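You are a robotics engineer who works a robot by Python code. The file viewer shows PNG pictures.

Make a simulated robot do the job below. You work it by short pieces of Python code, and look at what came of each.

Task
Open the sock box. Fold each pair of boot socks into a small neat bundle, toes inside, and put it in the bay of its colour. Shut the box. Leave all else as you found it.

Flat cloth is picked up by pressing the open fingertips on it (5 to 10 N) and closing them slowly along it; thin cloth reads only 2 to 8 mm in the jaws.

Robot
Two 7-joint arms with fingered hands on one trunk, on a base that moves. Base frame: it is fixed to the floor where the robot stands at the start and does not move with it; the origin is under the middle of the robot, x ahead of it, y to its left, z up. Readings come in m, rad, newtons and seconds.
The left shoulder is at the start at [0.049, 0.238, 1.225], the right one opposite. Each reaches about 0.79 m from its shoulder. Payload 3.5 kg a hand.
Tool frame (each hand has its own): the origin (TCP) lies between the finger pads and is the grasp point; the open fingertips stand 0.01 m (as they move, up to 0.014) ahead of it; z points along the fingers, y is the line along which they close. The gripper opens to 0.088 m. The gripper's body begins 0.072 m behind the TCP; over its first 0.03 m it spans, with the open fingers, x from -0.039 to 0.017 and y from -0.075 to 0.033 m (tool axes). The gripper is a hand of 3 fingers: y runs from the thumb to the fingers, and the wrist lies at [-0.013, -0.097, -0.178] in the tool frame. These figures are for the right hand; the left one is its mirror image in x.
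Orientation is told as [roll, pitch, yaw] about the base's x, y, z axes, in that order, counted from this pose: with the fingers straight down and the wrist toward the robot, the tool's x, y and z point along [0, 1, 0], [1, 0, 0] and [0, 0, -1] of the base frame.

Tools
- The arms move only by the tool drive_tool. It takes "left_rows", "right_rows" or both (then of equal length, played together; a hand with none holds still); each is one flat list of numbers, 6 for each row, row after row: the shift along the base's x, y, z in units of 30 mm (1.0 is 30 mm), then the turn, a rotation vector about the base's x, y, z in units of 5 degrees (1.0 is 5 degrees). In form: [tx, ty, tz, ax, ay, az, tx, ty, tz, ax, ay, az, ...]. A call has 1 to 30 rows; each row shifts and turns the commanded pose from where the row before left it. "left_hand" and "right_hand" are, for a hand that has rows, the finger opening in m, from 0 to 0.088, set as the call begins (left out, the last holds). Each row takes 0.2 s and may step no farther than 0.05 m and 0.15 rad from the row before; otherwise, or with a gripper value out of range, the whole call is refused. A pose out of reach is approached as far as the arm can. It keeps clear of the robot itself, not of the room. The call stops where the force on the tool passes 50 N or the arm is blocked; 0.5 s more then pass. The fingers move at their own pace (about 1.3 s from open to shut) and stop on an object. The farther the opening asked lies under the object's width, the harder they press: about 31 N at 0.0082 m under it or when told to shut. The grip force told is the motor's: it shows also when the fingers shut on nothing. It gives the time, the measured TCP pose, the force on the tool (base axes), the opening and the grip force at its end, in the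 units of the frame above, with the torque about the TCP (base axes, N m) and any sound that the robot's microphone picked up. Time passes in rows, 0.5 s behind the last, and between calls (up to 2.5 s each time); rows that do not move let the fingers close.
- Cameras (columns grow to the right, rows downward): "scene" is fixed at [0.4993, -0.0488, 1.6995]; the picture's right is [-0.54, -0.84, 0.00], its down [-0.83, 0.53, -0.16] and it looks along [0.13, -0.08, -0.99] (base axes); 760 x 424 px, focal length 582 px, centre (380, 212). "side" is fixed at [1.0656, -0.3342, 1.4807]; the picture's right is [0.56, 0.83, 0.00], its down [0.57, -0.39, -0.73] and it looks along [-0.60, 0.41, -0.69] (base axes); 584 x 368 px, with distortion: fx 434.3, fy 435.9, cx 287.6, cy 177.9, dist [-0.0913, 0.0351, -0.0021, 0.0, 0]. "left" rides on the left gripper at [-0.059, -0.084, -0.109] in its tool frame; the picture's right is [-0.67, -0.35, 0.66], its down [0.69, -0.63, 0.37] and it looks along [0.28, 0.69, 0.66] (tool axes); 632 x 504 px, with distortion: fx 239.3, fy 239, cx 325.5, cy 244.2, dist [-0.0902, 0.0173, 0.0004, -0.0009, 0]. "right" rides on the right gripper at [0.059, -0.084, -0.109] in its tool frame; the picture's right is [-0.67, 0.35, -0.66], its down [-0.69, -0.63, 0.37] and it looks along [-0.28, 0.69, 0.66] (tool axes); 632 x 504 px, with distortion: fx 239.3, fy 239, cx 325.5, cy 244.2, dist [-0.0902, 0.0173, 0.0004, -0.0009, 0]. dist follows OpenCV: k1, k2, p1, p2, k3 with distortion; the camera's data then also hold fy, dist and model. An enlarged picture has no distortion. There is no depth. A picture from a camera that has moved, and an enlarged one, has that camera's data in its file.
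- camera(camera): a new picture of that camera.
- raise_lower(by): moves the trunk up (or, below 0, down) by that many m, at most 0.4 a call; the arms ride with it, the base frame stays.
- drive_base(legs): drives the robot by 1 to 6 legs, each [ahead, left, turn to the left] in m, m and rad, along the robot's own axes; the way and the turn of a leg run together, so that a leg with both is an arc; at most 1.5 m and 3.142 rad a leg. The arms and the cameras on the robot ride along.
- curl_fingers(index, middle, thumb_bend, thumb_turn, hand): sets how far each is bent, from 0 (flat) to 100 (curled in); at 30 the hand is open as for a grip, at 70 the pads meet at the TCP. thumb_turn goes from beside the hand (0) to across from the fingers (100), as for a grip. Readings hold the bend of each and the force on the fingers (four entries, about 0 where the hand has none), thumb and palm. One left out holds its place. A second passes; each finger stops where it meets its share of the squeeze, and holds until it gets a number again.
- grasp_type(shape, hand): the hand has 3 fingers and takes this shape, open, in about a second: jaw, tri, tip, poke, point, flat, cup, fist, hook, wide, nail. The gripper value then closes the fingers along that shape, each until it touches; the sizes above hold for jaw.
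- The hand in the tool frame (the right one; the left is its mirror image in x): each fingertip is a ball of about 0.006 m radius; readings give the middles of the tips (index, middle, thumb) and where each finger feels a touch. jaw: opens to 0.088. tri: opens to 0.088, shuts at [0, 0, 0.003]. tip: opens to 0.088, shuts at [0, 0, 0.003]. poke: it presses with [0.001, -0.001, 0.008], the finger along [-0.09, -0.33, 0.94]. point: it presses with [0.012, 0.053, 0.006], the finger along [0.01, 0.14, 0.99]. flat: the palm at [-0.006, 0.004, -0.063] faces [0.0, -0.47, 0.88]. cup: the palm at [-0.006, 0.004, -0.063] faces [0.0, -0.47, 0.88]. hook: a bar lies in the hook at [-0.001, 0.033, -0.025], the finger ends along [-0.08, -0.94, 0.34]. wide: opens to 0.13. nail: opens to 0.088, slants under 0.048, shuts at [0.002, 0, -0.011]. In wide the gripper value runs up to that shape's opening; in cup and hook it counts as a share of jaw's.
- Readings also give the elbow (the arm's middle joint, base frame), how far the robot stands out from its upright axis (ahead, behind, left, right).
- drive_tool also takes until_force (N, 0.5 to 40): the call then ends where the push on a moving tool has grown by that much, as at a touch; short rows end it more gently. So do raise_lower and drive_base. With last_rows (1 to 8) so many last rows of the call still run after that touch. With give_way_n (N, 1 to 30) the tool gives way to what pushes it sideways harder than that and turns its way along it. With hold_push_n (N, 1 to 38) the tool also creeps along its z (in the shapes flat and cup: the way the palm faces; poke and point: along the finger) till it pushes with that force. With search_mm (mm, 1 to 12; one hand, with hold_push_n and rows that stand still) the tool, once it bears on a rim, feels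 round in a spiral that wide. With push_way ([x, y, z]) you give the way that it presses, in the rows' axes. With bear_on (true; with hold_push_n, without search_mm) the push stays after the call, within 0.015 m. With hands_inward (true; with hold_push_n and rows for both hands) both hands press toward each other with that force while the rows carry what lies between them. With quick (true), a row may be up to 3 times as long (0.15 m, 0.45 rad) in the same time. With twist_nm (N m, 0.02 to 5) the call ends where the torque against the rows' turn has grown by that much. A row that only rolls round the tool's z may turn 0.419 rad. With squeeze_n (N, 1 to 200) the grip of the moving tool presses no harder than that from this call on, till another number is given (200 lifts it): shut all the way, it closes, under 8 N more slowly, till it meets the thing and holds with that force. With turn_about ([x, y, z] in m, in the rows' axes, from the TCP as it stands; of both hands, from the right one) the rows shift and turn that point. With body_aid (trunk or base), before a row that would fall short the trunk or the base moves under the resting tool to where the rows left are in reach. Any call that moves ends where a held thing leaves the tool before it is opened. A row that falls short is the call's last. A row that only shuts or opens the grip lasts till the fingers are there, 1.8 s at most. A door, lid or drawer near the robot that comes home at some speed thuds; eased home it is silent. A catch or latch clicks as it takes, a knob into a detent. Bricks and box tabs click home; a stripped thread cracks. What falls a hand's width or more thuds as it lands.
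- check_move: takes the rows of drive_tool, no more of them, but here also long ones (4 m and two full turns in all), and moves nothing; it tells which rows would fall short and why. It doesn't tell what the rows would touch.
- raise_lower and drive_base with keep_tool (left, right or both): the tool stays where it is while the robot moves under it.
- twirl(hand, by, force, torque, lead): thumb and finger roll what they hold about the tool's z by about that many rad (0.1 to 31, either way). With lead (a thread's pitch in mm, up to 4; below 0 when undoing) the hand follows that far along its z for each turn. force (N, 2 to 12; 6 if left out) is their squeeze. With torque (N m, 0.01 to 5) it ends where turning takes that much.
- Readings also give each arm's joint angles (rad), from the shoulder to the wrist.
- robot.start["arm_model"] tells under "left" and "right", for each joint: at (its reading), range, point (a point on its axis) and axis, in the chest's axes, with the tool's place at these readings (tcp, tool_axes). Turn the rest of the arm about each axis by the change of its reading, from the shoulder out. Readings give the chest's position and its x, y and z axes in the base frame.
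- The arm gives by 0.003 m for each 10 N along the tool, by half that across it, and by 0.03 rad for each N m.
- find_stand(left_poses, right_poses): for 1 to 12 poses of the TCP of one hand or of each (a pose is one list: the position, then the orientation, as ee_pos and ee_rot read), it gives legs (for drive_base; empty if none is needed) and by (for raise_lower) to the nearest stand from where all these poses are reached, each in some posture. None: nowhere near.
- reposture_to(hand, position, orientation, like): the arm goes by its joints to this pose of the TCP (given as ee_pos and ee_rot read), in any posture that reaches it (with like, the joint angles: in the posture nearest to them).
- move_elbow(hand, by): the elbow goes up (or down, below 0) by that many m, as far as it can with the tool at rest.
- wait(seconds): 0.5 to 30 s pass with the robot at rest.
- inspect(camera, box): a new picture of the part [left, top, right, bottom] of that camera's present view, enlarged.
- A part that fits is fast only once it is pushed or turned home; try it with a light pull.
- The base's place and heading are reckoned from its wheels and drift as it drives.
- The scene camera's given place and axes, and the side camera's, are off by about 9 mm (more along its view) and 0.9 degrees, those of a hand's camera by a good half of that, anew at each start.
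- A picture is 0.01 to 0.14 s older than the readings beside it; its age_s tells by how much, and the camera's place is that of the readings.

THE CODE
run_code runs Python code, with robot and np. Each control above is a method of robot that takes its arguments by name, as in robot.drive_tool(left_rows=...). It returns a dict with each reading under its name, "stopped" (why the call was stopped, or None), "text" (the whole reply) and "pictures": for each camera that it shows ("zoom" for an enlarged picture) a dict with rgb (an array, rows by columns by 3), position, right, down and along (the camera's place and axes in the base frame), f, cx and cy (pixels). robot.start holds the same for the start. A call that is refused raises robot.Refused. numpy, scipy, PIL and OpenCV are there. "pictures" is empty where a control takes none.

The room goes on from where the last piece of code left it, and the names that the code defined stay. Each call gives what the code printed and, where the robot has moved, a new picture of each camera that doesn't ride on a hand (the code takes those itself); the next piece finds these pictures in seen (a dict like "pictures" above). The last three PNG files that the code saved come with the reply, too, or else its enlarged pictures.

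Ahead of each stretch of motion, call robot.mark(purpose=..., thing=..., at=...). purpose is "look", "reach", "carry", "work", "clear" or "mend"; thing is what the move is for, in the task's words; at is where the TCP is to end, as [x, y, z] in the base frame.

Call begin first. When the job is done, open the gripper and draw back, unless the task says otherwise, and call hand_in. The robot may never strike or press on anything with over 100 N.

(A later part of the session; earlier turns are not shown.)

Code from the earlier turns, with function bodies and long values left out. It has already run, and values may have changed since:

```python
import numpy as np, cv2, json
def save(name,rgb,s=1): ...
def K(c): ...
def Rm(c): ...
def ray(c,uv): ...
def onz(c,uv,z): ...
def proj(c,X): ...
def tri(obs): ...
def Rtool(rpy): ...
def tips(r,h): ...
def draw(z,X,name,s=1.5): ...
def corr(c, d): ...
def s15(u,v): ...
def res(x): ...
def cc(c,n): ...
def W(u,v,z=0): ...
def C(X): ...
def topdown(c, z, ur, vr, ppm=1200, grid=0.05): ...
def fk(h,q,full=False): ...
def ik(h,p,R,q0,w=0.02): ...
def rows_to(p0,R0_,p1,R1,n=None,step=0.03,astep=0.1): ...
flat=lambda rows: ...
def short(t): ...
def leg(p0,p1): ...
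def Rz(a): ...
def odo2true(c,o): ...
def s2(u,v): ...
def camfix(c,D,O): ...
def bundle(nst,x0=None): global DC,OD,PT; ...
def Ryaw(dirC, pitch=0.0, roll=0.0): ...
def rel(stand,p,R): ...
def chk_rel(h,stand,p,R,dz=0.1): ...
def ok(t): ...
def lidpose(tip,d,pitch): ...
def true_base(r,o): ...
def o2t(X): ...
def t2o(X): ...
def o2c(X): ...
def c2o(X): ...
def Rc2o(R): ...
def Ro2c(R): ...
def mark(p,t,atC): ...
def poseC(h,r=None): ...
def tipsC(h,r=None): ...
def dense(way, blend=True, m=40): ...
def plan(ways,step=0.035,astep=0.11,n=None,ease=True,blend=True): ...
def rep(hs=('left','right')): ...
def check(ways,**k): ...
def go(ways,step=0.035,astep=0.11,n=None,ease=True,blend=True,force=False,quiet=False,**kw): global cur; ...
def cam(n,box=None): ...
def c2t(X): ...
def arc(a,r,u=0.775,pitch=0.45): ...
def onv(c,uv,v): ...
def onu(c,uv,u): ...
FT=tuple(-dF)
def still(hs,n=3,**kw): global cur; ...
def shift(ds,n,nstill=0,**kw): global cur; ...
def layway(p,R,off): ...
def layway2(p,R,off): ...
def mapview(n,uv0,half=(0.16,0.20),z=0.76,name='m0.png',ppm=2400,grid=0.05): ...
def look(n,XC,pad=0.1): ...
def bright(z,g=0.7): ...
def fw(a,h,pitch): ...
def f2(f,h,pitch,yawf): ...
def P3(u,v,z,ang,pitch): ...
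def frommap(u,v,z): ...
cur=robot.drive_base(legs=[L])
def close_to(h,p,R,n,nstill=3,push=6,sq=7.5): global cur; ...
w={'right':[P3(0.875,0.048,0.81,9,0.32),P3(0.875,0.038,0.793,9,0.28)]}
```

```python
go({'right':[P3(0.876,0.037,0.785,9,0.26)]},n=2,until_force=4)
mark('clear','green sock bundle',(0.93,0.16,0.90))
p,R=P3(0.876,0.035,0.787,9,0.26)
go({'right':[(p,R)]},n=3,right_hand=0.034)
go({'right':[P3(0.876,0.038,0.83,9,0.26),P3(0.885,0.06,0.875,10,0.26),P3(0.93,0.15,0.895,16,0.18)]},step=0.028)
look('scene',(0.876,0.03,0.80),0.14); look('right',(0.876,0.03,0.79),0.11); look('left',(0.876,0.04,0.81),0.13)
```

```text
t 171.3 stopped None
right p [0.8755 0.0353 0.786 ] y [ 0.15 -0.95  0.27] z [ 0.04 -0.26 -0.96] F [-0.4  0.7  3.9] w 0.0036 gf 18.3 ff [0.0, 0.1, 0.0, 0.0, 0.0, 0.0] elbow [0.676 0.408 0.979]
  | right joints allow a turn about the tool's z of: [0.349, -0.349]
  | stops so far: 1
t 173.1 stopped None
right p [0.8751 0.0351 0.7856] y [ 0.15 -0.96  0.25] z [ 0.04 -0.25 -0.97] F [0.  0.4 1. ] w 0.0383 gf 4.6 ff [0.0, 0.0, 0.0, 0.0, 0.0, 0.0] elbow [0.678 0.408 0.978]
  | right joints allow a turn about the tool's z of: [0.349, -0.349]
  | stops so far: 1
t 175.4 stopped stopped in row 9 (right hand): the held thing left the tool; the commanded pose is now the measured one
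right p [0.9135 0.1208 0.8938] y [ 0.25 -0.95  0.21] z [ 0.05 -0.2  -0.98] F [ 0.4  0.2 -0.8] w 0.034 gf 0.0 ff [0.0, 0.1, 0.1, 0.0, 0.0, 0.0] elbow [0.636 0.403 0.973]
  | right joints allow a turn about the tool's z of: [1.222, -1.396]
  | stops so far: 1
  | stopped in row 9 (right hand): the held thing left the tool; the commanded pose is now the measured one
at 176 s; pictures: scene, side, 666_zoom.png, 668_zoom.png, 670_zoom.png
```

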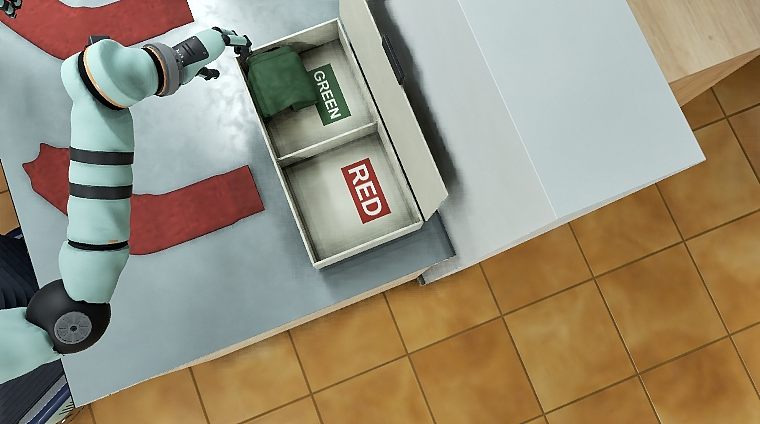

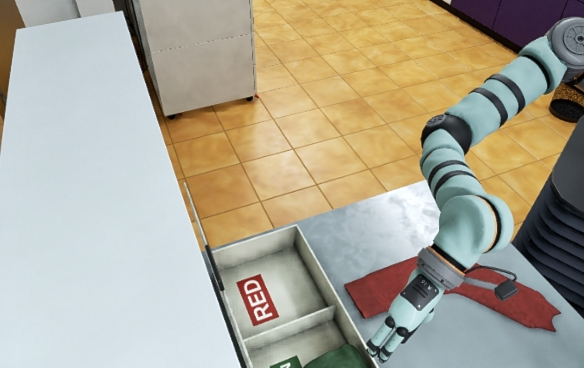

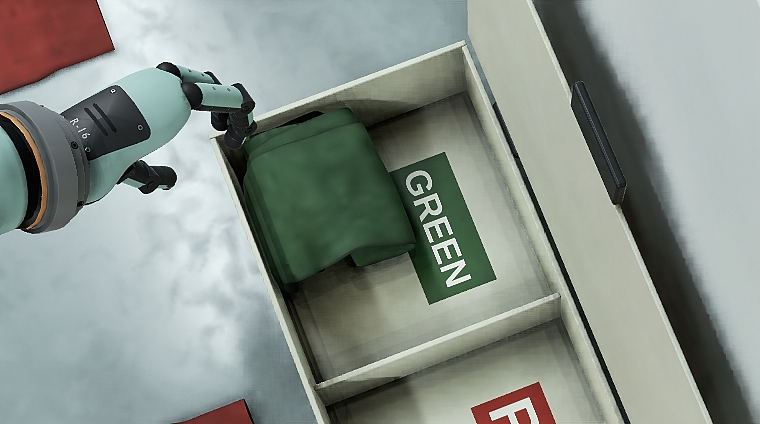

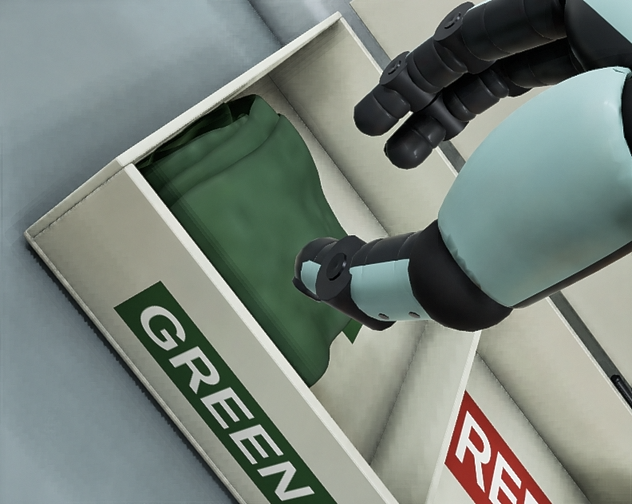

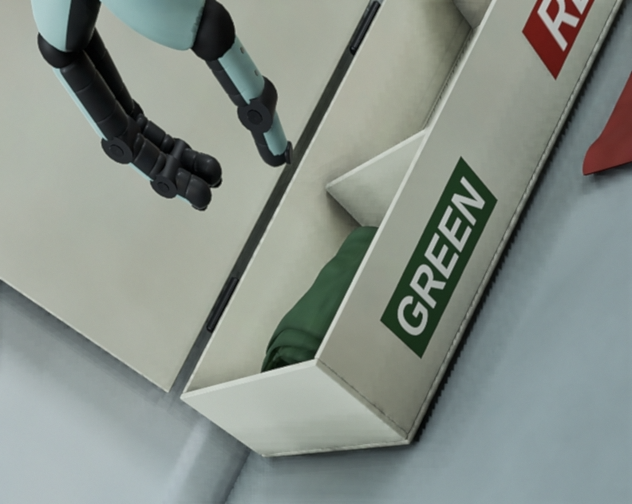

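```python
z1=look('scene',(0.895,0.06,0.79),0.085); save('z1.png',bright(z1) if False else z1['rgb'],1.6) if isinstance(z1,dict) else print(type(z1))
z2=look('right',(0.905,0.06,0.79),0.07); save('z2.png',z2['rgb'],1.6)
z3=look('left',(0.905,0.06,0.81),0.07); save('z3.png',z3['rgb'],1.6)
```

```text
at 176 s; pictures: z1.png, z2.png, z3.png
```

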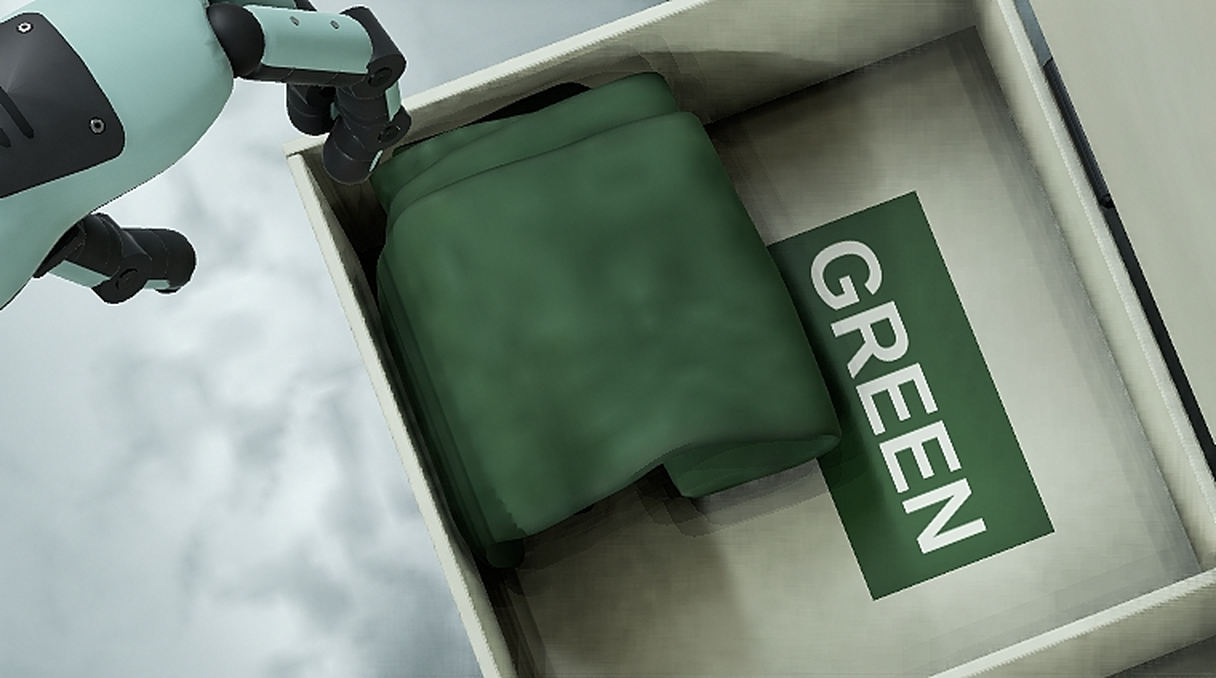

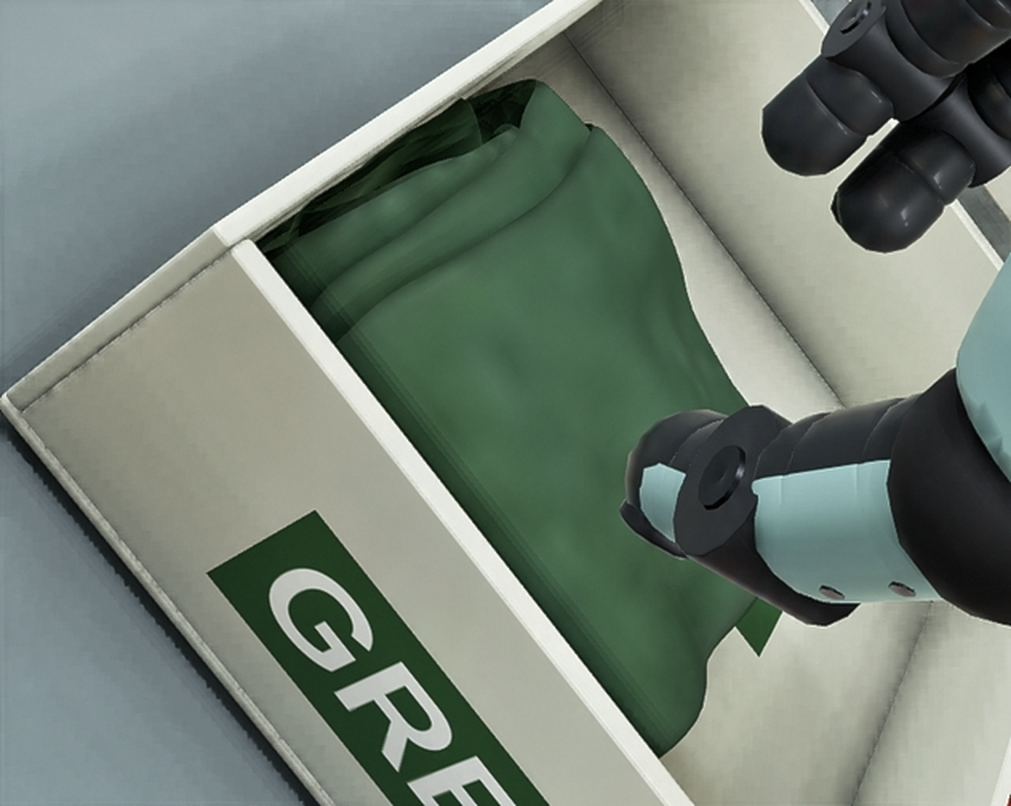

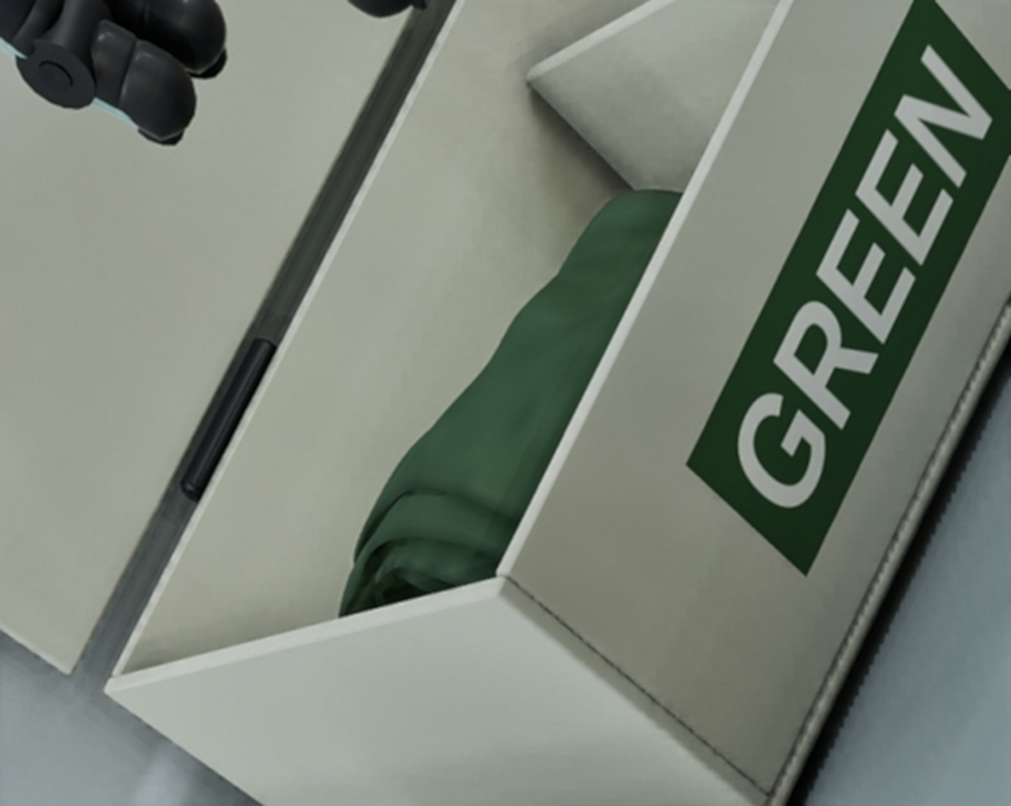

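```python
s=lambda x,y:(x/1.6,y/1.6)
for pts in ([(z1,s(695,115)),(z2,s(593,125))],[(z1,s(660,73)),(z2,s(535,80))],[(z1,s(390,225)),(z2,s(340,340))]):
    print(tri(pts))
```

```text
(array([ 0.9206, -0.162 ,  0.8099]), [array([0. , 0.3]), array([-0. , -0.4])])
(array([ 0.9351, -0.1607,  0.8087]), [array([0. , 0.8]), array([-0.1, -1. ])])
(array([ 0.9367, -0.0838,  0.8096]), [array([-0.2,  1.3]), array([ 0. , -2.2])])
at 176 s; pictures: none, as the robot has not moved
```

```python
S_=mapview('scene',(0.95,0.34),(0.29,0.21),0.755,name='m0.png',ppm=2000)
L_=cam('left'); L_['rgb']=np.clip(255*(L_['rgb']/255.)**0.7,0,255).astype(np.uint8)
save('m1.png',topdown(L_,0.755,(0.66,1.42),(0.12,0.56),1600,0.05))
R_=cam('right'); R_['rgb']=np.clip(255*(R_['rgb']/255.)**0.7,0,255).astype(np.uint8)
save('m2.png',topdown(R_,0.755,(0.66,1.42),(0.12,0.56),1600,0.05))
```

```text
at 176 s; pictures: m0.png, m1.png, m2.png
```

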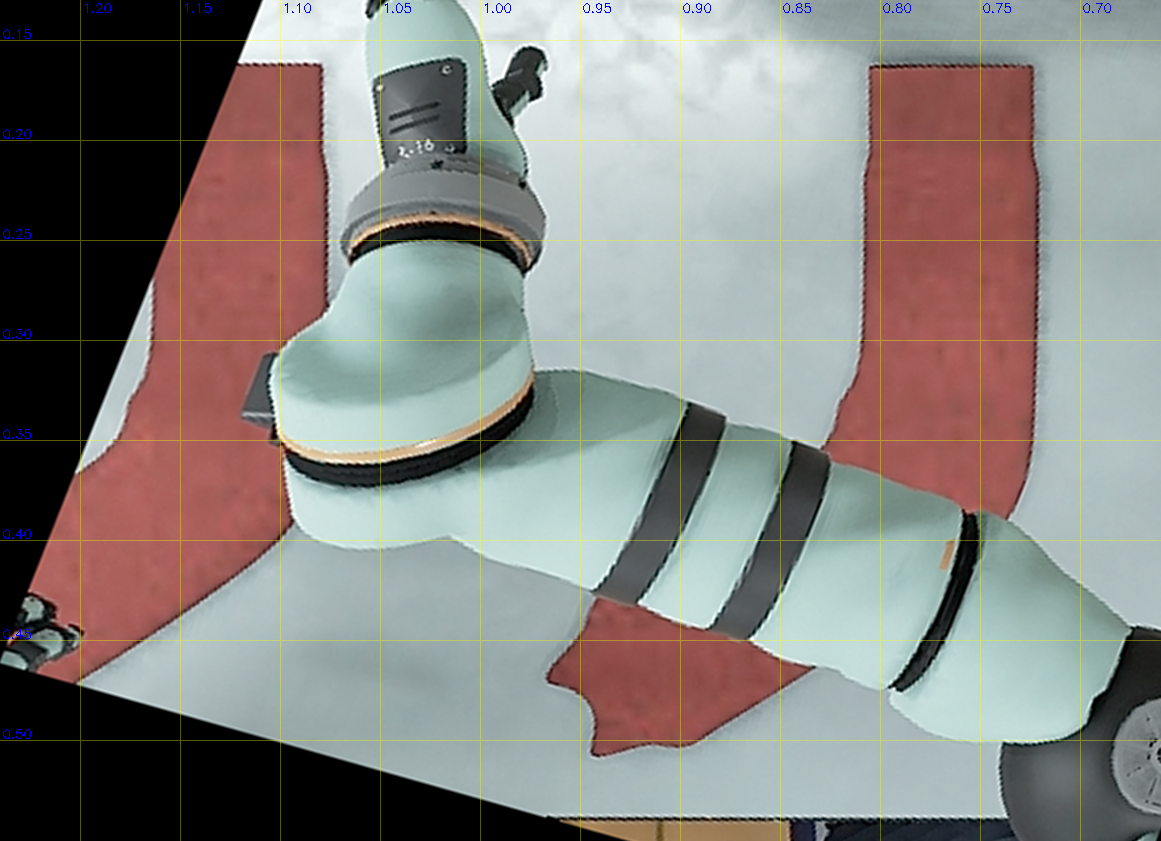

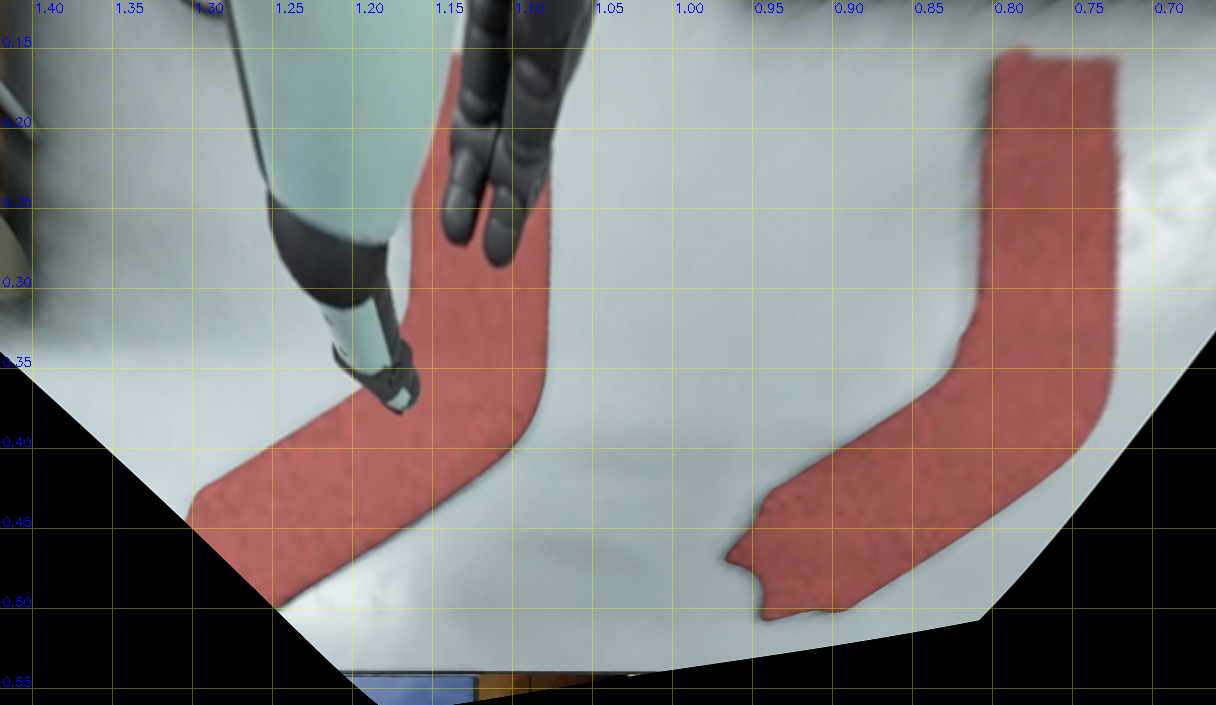

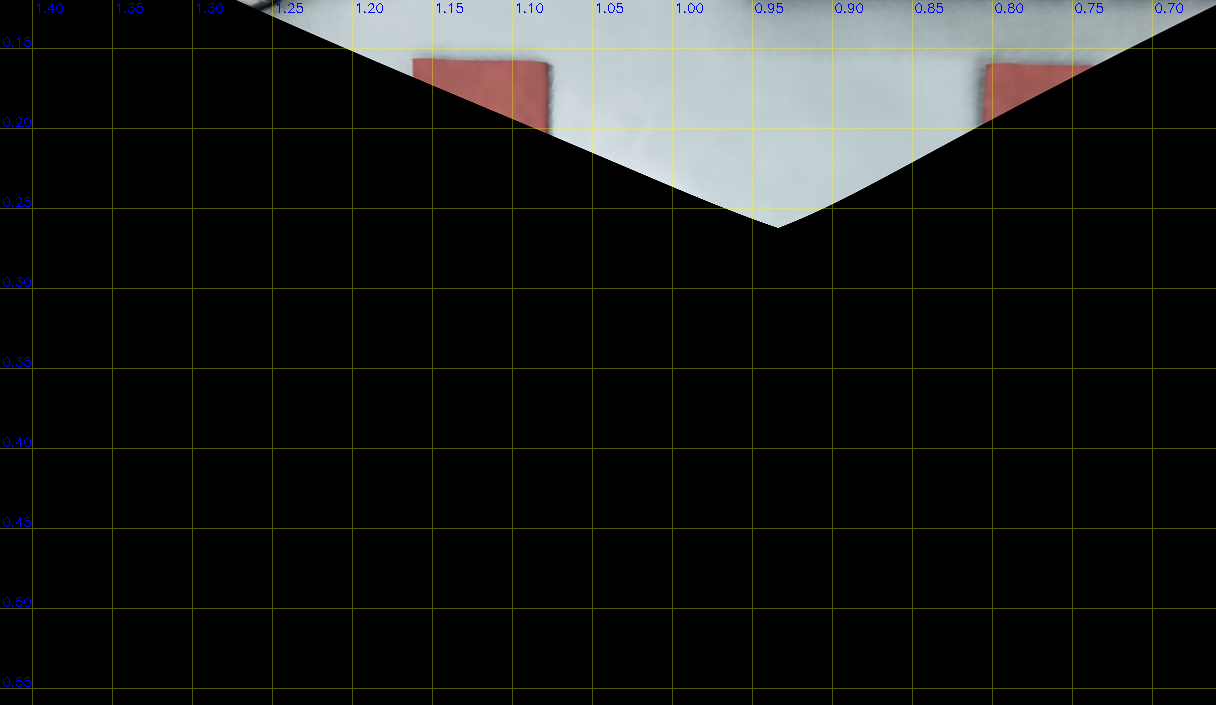

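```python
for vR in (0.255,0.265,0.275,0.285):
    for ang in (35,42):
        wr=[P3(1.04,0.22,0.87,30,0.1),P3(1.121,vR,0.80,ang,0.03),P3(1.121,vR,0.758,ang,0.03)]
        RL=Ryaw(FT,0.03)
        wl=[(np.array([1.21,0.44,0.85]),RL),(np.array([1.232,0.439,0.80]),RL),(np.array([1.232,0.439,0.758]),RL)]
        t=check({'right':wr,'left':wl})
        print(vR,ang,t[:200])
```

```text
0.255 35 every row is in reach
0.255 42 every row is in reach
0.265 35 every row is in reach
0.265 42 every row is in reach
0.275 35 every row is in reach
0.275 42 every row is in reach
0.285 35 every row is in reach
0.285 42 every row is in reach
at 176 s; pictures: scene, side
```

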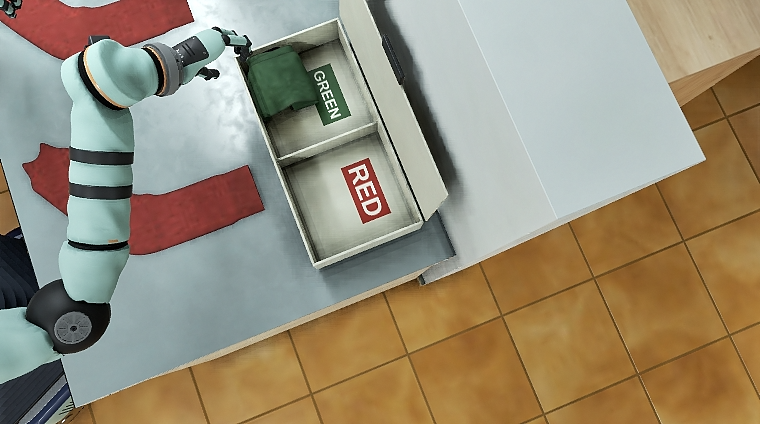

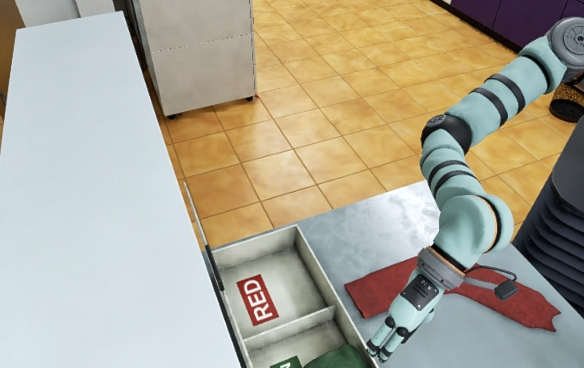

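```python
for vR in (0.2,0.215,0.23,0.245):
    for ang in (0,15,30,45):
        wr=[P3(1.04,0.2,0.87,ang,0.1),P3(1.121,vR,0.80,ang,0.03),P3(1.121,vR,0.758,ang,0.03)]
        t=check({'right':wr})
        print(vR,ang,t[:330].replace('\n',' '))
```

```text
0.2 0 right hand would fall short: row 7, 8, 9 (row 7: the arm is stretched; short by 0.015 m and 0.0 rad; the last pose is in reach with the trunk moved by -0.15 m; )
0.2 15 right hand would fall short: row 8, 9, 10 (row 8: the arm is stretched; short by 0.026 m and 0.017 rad; the last pose is in reach with the trunk moved by -0.15 m; )
0.2 30 right hand would fall short: row 8, 9, 10 (row 8: the arm is stretched; short by 0.012 m and 0.017 rad; the last pose is in reach with the trunk moved by -0.1 m; )
0.2 45 right hand would fall short: row 9, 10, 11 (row 9: the arm is stretched; short by 0.014 m and 0.017 rad; the last pose is in reach with the trunk moved by -0.1 m; )
0.215 0 right hand would fall short: row 7, 8, 9 (row 7: the arm is stretched; short by 0.007 m and 0.0 rad; the last pose is in reach with the trunk moved by -0.15 m; )
0.215 15 right hand would fall short: row 8, 9, 10 (row 8: the arm is stretched; short by 0.013 m and 0.017 rad; the last pose is in reach with the trunk moved by -0.1 m; )
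0.215 30 right hand would fall short: row 9, 10 (row 9: the arm is stretched; short by 0.032 m and 0.0 rad; the last pose is in reach with the trunk moved by -0.1 m; )
0.215 45 right hand would fall short: row 10, 11 (row 10: the arm is stretched; short by 0.028 m and 0.0 rad; the last pose is in reach with the trunk moved by -0.1 m; )
0.23 0 right hand would fall short: row 8, 9, 10 (row 8: the arm is stretched; short by 0.03 m and 0.017 rad; the last pose is in reach with the trunk moved by -0.15 m; )
0.23 15 right hand would fall short: row 9, 10 (row 9: the arm is stretched; short by 0.032 m and 0.017 rad; the last pose is in reach with the trunk moved by -0.1 m; )
0.23 30 right hand would fall short: row 10 (row 10: the arm is stretched; short by 0.014 m and 0.0 rad; the last pose is in reach with the trunk moved by -0.1 m; )
0.23 45 every row is in reach
0.245 0 right hand would fall short: row 9, 10, 11 (row 9: the arm is stretched; short by 0.022 m and 0.017 rad; the last pose is in reach with the trunk moved by -0.1 m; )
0.245 15 right hand would fall short: row 11 (row 11: the arm is stretched; short by 0.017 m and 0.0 rad; the last pose is in reach with the trunk moved by -0.1 m; )
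0.245 30 every row is in reach
0.245 45 every row is in reach
at 176 s; pictures: scene, side
```

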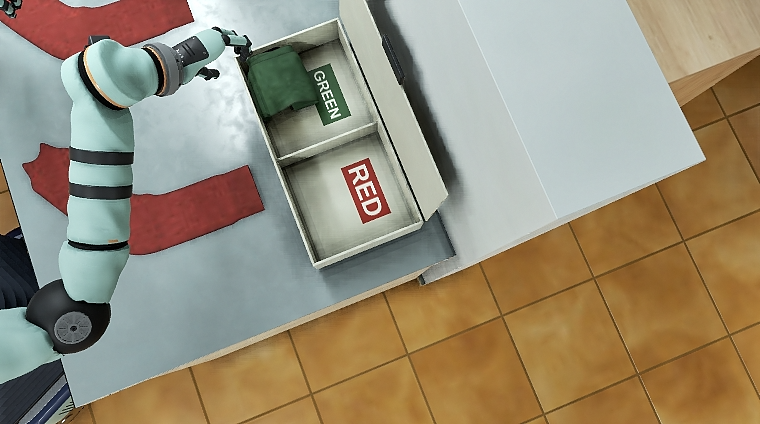

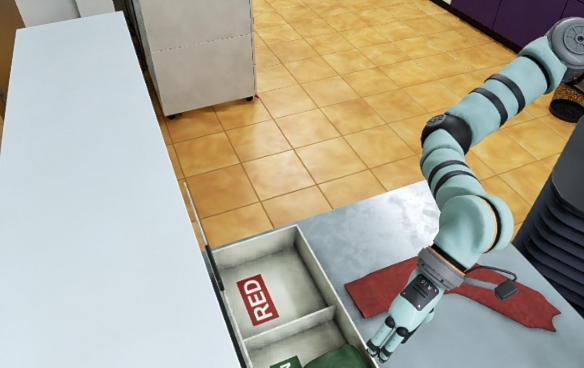

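```python
mark('reach','far red sock (to slide it nearer)',(1.121,0.265,0.762))
RL=Ryaw(FT,0.03)
wr=[P3(1.04,0.205,0.875,28,0.1),P3(1.117,0.262,0.815,35,0.03),P3(1.121,0.265,0.774,35,0.03)]
wl=[(np.array([1.20,0.435,0.86]),Ryaw((-0.75,-0.66),0.03)),(np.array([1.228,0.436,0.815]),RL),(np.array([1.228,0.436,0.774]),RL)]
go({'right':wr,'left':wl},step=0.032,left_hand=0.06,right_hand=0.06)
print(tipsC('right'),tipsC('left'))
look('left',(1.2,0.4,0.76),0.15); look('right',(1.121,0.26,0.76),0.1)
```

```text
t 179.2 stopped None
right p [1.1178 0.2662 0.7742] y [ 0.58 -0.82  0.03] z [ 0.01 -0.03 -1.  ] F [ 0.6 -0.1  0.3] w 0.058 gf 0.0 ff [0.1, 0.0, 0.0, 0.0, 0.0, 0.0] elbow [0.784 0.467 0.964]
left p [1.2284 0.4382 0.7744] y [-0.85 -0.53  0.03] z [-0.03 -0.02 -1.  ] F [ 1.2 -0.4  1.7] w 0.0582 gf 0.0 ff [0.0, 0.0, 0.1, 0.0, 0.1, 0.0] elbow [1.272 0.765 0.941]
  | left joints allow a turn about the tool's z of: [0.873, -3.491]
  | right joints allow a turn about the tool's z of: [0.524, -0.698]
  | stops so far: 1
[[1.1425 0.2397 0.7722]
 [1.1314 0.2313 0.7729]
 [1.0958 0.2965 0.7713]] [[1.195  0.4239 0.7726]
 [1.2024 0.4114 0.7723]
 [1.2603 0.4575 0.7708]]
at 179 s; pictures: scene, side, 711_zoom.png, 713_zoom.png
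```

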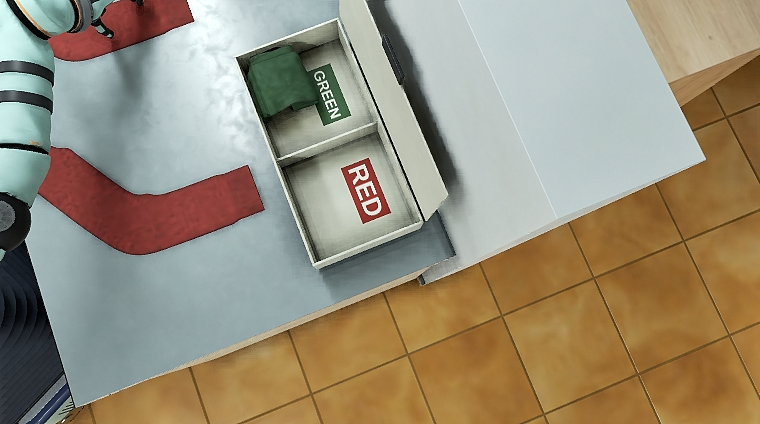

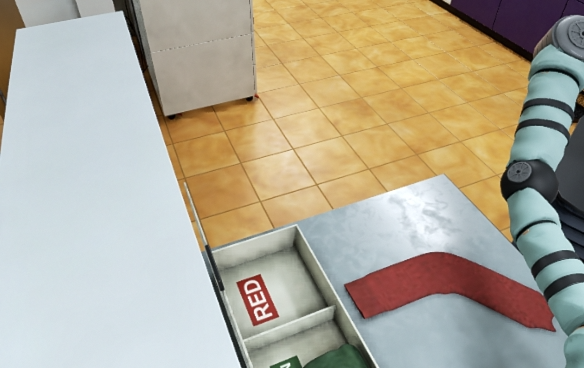

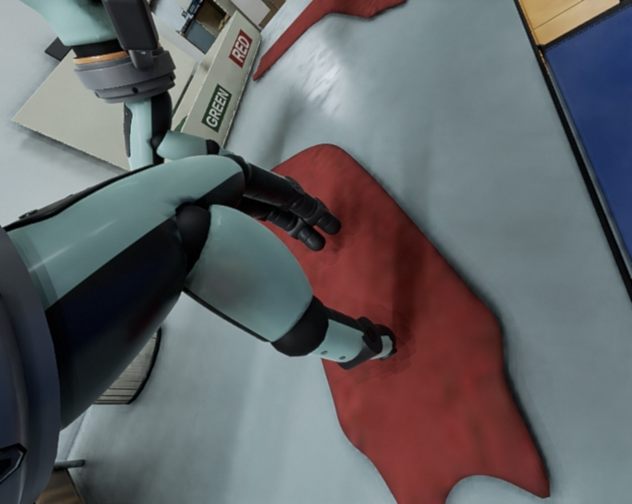

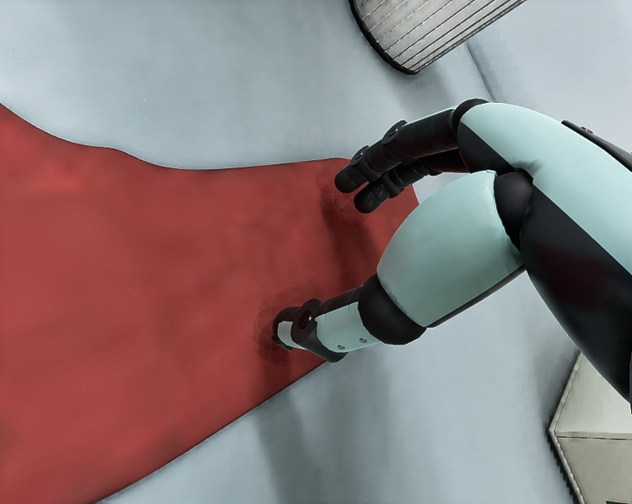

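```python
shift({'right':(0.002,0,-0.014),'left':(0,0,-0.014)},3,until_force=2.5)
mark('work','far red sock (slide it nearer)',(0.941,0.265,0.762))
still(['right','left'],2,hold_push_n=3)
shift({'right':(-0.06,0,0),'left':(-0.06,0,0)},5,hold_push_n=3)
S_=mapview('scene',(1.0,0.34),(0.29,0.21),0.755,name='m0.png',ppm=2000)
L_=cam('left'); L_['rgb']=np.clip(255*(L_['rgb']/255.)**0.7,0,255).astype(np.uint8)
save('m1.png',topdown(L_,0.755,(0.86,1.42),(0.12,0.56),1600,0.05))
R_=cam('right'); R_['rgb']=np.clip(255*(R_['rgb']/255.)**0.7,0,255).astype(np.uint8)
save('m2.png',topdown(R_,0.755,(0.86,1.42),(0.12,0.56),1600,0.05))
```

```text
t 180.6 stopped stopped in row 3 (right hand): the force on the tool changed by as much as was asked; the commanded pose now lies on the row's line, as far along as the tool got
right p [1.1202 0.2656 0.7615] y [ 0.58 -0.82  0.03] z [ 0.01 -0.03 -1.  ] F [-0.3 -0.7  2.9] w 0.0614 gf 0.0 ff [0.0, 0.0, 0.0, 0.0, 0.0, 0.1] elbow [0.794 0.47  0.969]
left p [1.2283 0.4361 0.7625] y [-0.85 -0.53  0.03] z [-0.03 -0.02 -1.  ] F [ 0.1 -0.4  1.3] w 0.0583 gf 0.0 ff [0.1, 0.1, 0.1, 0.0, 0.0, 0.0] elbow [1.267 0.764 0.939]
  | left joints allow a turn about the tool's z of: [0.873, -3.491]
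  | right joints allow a turn about the tool's z of: [0.349, -0.698]
  | stops so far: 1
  | stopped in row 3 (right hand): the force on the tool changed by as much as was asked; the commanded pose now lies on the row's line, as far along as the tool got
t 181.4 stopped None
right p [1.1201 0.2656 0.7626] y [ 0.57 -0.82  0.03] z [ 0.01 -0.03 -1.  ] F [0.1 0.5 2.8] w 0.0457 gf 2.0 ff [0.0, 0.0, 0.0, 0.0, 0.1, 0.1] elbow [0.791 0.471 0.968]
left p [1.2277 0.4363 0.762 ] y [-0.85 -0.53  0.03] z [-0.02 -0.01 -1.  ] F [0.7 0.5 1.5] w 0.0585 gf 0.1 ff [0.0, 0.0, 0.0, 0.1, 0.0, 0.0] elbow [1.267 0.764 0.939]
  | left joints allow a turn about the tool's z of: [0.873, -3.491]
  | right joints allow a turn about the tool's z of: [0.349, -0.698]
  | stops so far: 1
t 183.0 stopped None
right p [1.0603 0.2664 0.7626] y [ 0.57 -0.82  0.03] z [ 0.02 -0.03 -1.  ] F [ 0.4 -0.3  3.2] w 0.0375 gf 0.6 ff [0.0, 0.1, 0.0, 0.1, 0.1, 0.0] elbow [0.723 0.454 0.927]
left p [1.1675 0.4378 0.7616] y [-0.85 -0.53  0.03] z [-0.02 -0.01 -1.  ] F [-0.3  0.1  1.4] w 0.0361 gf 1.8 ff [0.0, 0.1, 0.0, 0.1, 0.1, 0.1] elbow [1.257 0.769 0.923]
  | left joints allow a turn about the tool's z of: [3.491, -3.142]
  | right joints allow a turn about the tool's z of: [1.047, -1.222]
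  | stops so far: 1
at 183 s; pictures: scene, side, m0.png, m1.png, m2.png
```

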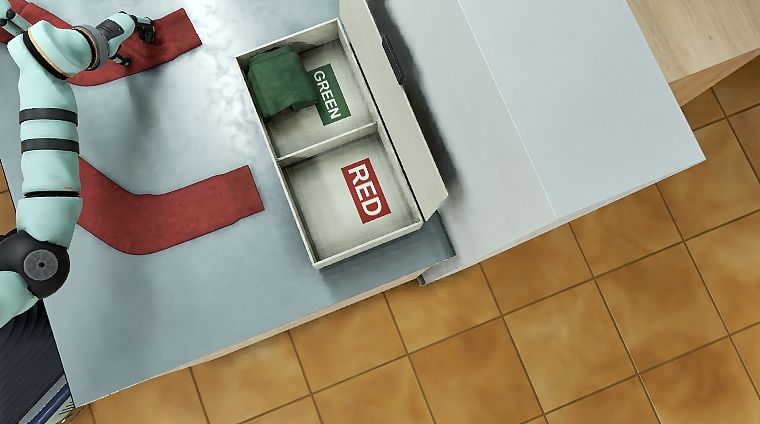

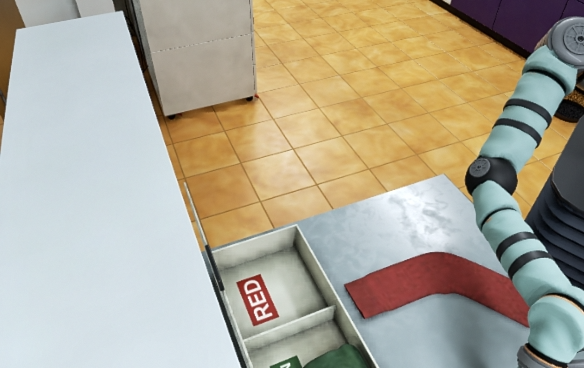

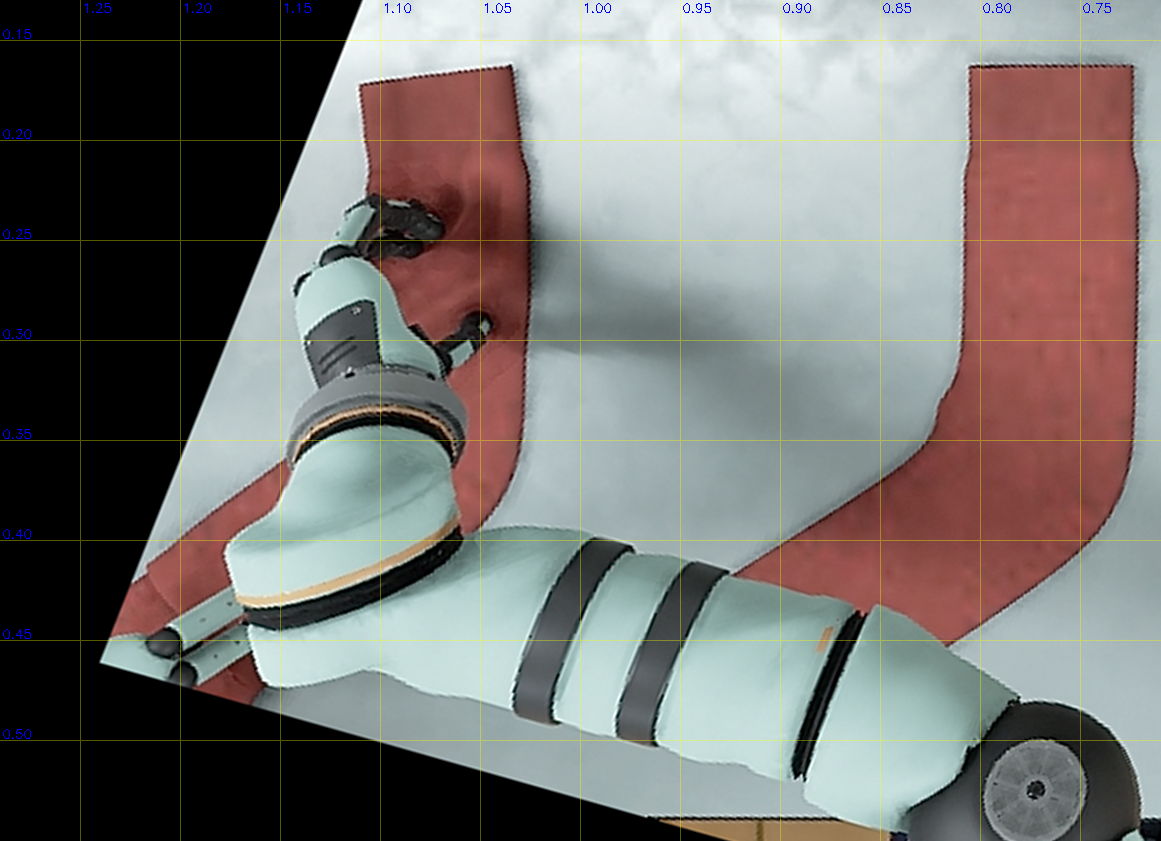

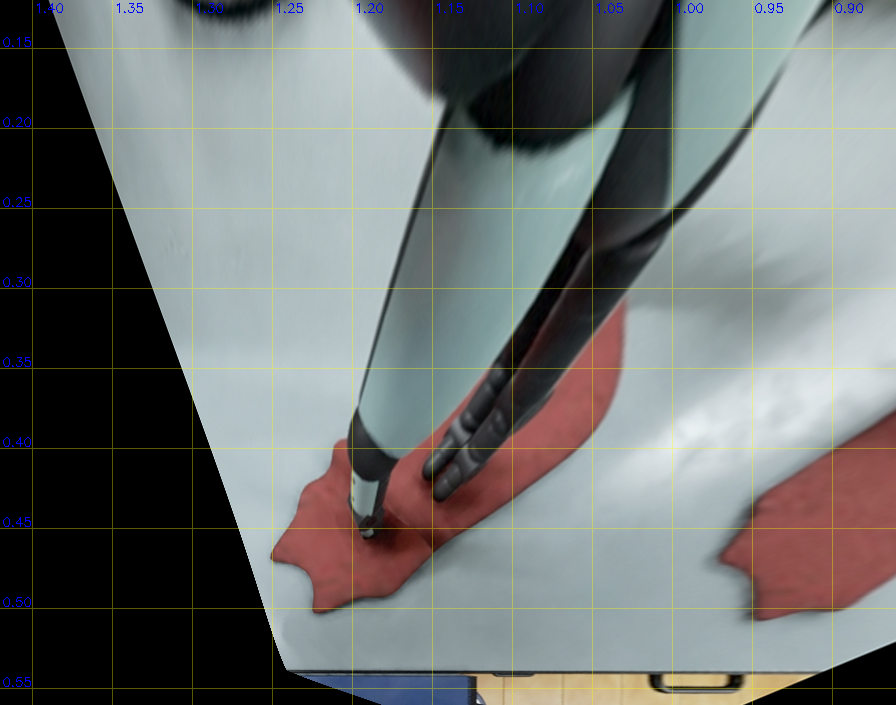

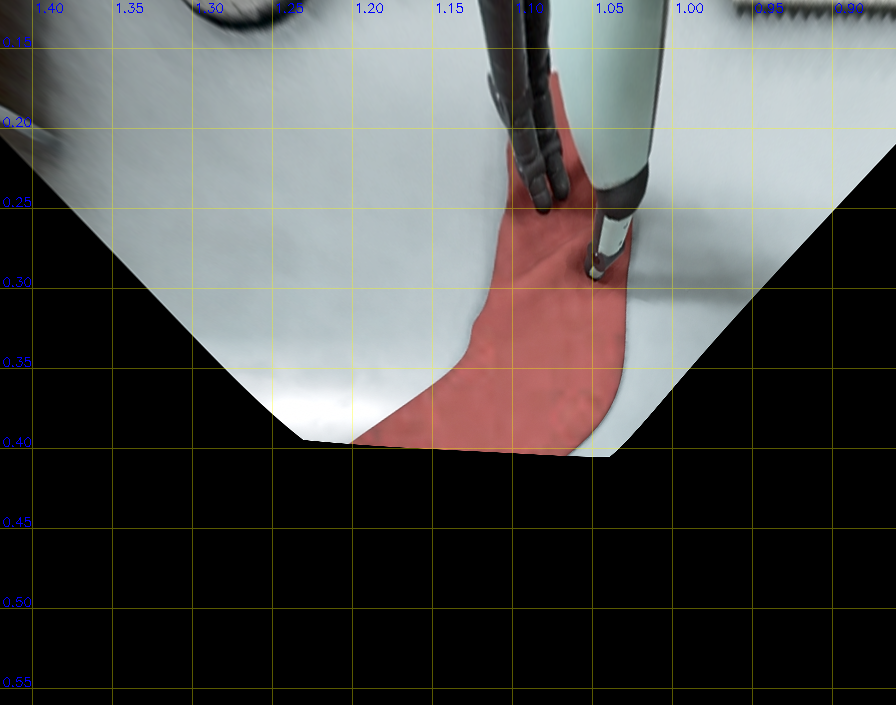

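```python
print(cur['text'][:2500])
print(tipsC('right'),tipsC('left'))
look('left',(1.17,0.44,0.76),0.1); look('right',(1.06,0.27,0.76),0.1)
```

```text
time: 183.0
left_ee_pos: [1.2096, 0.1851, 0.7616]
left_ee_rot: [0.0, -0.028, -2.795]
left_ft_force: [-0.3, 0.2, 1.4]
left_torque: [0.02, -0.06, -0.01]
left_grip_width: 0.0361
left_grasp_force: 1.8
left_shape: jaw
left_bend: [56.0, 54.0, 52.0, 100.0]
left_finger forces: [0.0, 0.1, 0.0, 0.1, 0.1, 0.1]
left_fingertips: [[-0.0052, 0.0226, 0.0038], [0.0094, 0.0244, 0.003], [-0.0006, -0.025, 0.0024]]
left_joint angles: [0.925, 0.677, -0.567, 1.354, 1.911, -1.524, -0.545]
left_elbow: [1.3653, 0.4908, 0.9232]
right_ee_pos: [1.0693, 0.0396, 0.7626]
right_ee_rot: [0.001, -0.032, -1.168]
right_ft_force: [0.3, -0.4, 3.2]
right_torque: [0.1, 0.05, 0.01]
right_grip_width: 0.0375
right_grasp_force: 0.6
right_shape: jaw
right_bend: [54.0, 54.0, 53.0, 100.0]
right_finger forces: [0.0, 0.1, 0.0, 0.1, 0.1, 0.0]
right_fingertips: [[0.0051, 0.0224, 0.0031], [-0.009, 0.0241, 0.0028], [0.0014, -0.0267, 0.0039]]
right_joint angles: [1.136, 0.276, -0.707, 1.133, 0.738, -1.353, 1.094]
right_elbow: [0.7785, 0.2931, 0.9271]
left joints allow a turn about the tool's z of: [3.491, -3.142]
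right joints allow a turn about the tool's z of: [1.047, -1.222]
trunk travel left (down, up): [-0.174, 0.281]
robot x, y, heading: [0.9248, 0.6886, -1.318]
stands out: [0.719, 0.251, 0.454, 0.32]
chest position: [0.9374, 0.6545, 1.0942]
chest axes: [[0.2498, -0.9453, -0.2099], [0.9668, 0.2556, -0.0006], [0.0543, -0.2028, 0.9777]]
stops so far: 1
[[1.0774 0.2509 0.7602]
 [1.0668 0.2415 0.7606]
 [1.0462 0.289  0.7578]] [[1.1455 0.4303 0.7584]
 [1.1517 0.4169 0.7593]
 [1.1884 0.4514 0.7585]]
at 183 s; pictures: 724_zoom.png, 726_zoom.png
```

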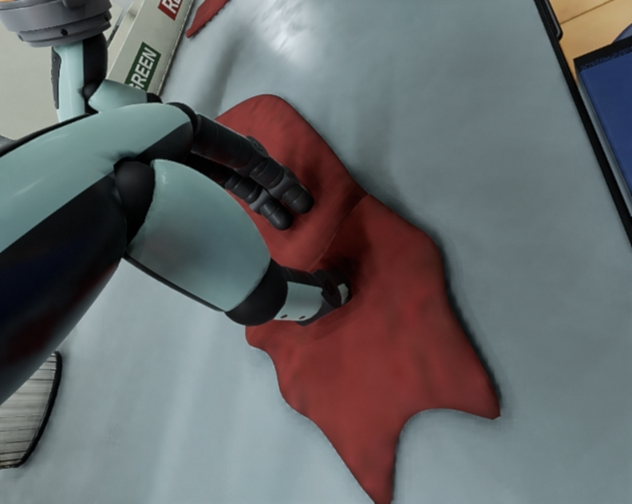

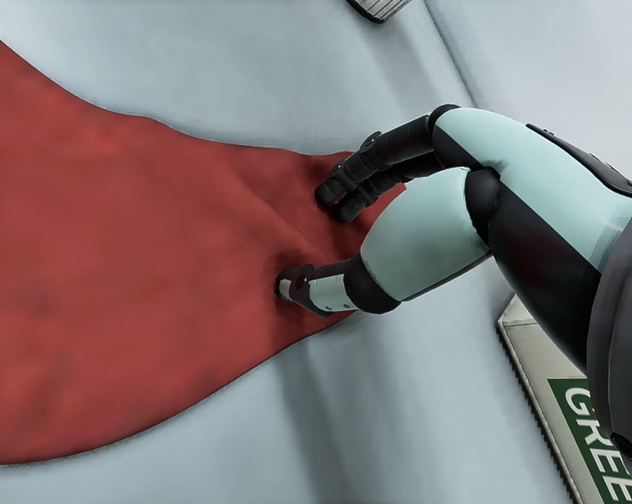

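```python
pr,Rr=poseC('right'); pl,Rl=poseC('left')
print(pr,pl)
wr=[(np.array([0.938,0.2655,pr[2]]),Ryaw((np.sin(np.radians(32)),-np.cos(np.radians(32))),0.03))]
wl=[(np.array([1.047,0.437,pl[2]]),Ryaw(FT,0.03))]
go({'right':wr,'left':wl},n=9,hold_push_n=3,left_hand=0.066,right_hand=0.064)
S_=mapview('scene',(0.95,0.34),(0.29,0.21),0.755,name='m0.png',ppm=2000)
look('left',(1.05,0.44,0.76),0.1); look('right',(0.94,0.27,0.76),0.1)
L_=cam('left'); L_['rgb']=np.clip(255*(L_['rgb']/255.)**0.7,0,255).astype(np.uint8)
save('m1.png',topdown(L_,0.755,(0.76,1.26),(0.12,0.56),1600,0.05))
R_=cam('right'); R_['rgb']=np.clip(255*(R_['rgb']/255.)**0.7,0,255).astype(np.uint8)
save('m2.png',topdown(R_,0.755,(0.76,1.26),(0.12,0.56),1600,0.05))
```

```text
[1.0603 0.2664 0.7626] [1.1675 0.4378 0.7616]
t 185.4 stopped None
right p [0.9387 0.2646 0.7607] y [ 0.53 -0.85  0.03] z [ 0.01 -0.03 -1.  ] F [0.8 0.7 4.8] w 0.0615 gf 0.0 ff [0.0, 0.0, 0.1, 0.0, 0.1, 0.0] elbow [0.612 0.455 0.892]
left p [1.0444 0.437  0.7617] y [-0.85 -0.53  0.02] z [-0.02 -0.01 -1.  ] F [ 0.5 -0.5  4.2] w 0.0561 gf 1.7 ff [0.0, 0.0, 0.0, 0.1, 0.0, 0.1] elbow [1.229 0.752 0.906]
  | left joints allow a turn about the tool's z of: [3.84, -2.269]
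  | right joints allow a turn about the tool's z of: [1.92, -1.92]
  | stops so far: 1
at 185 s; pictures: scene, side, m0.png, m1.png, m2.png
```

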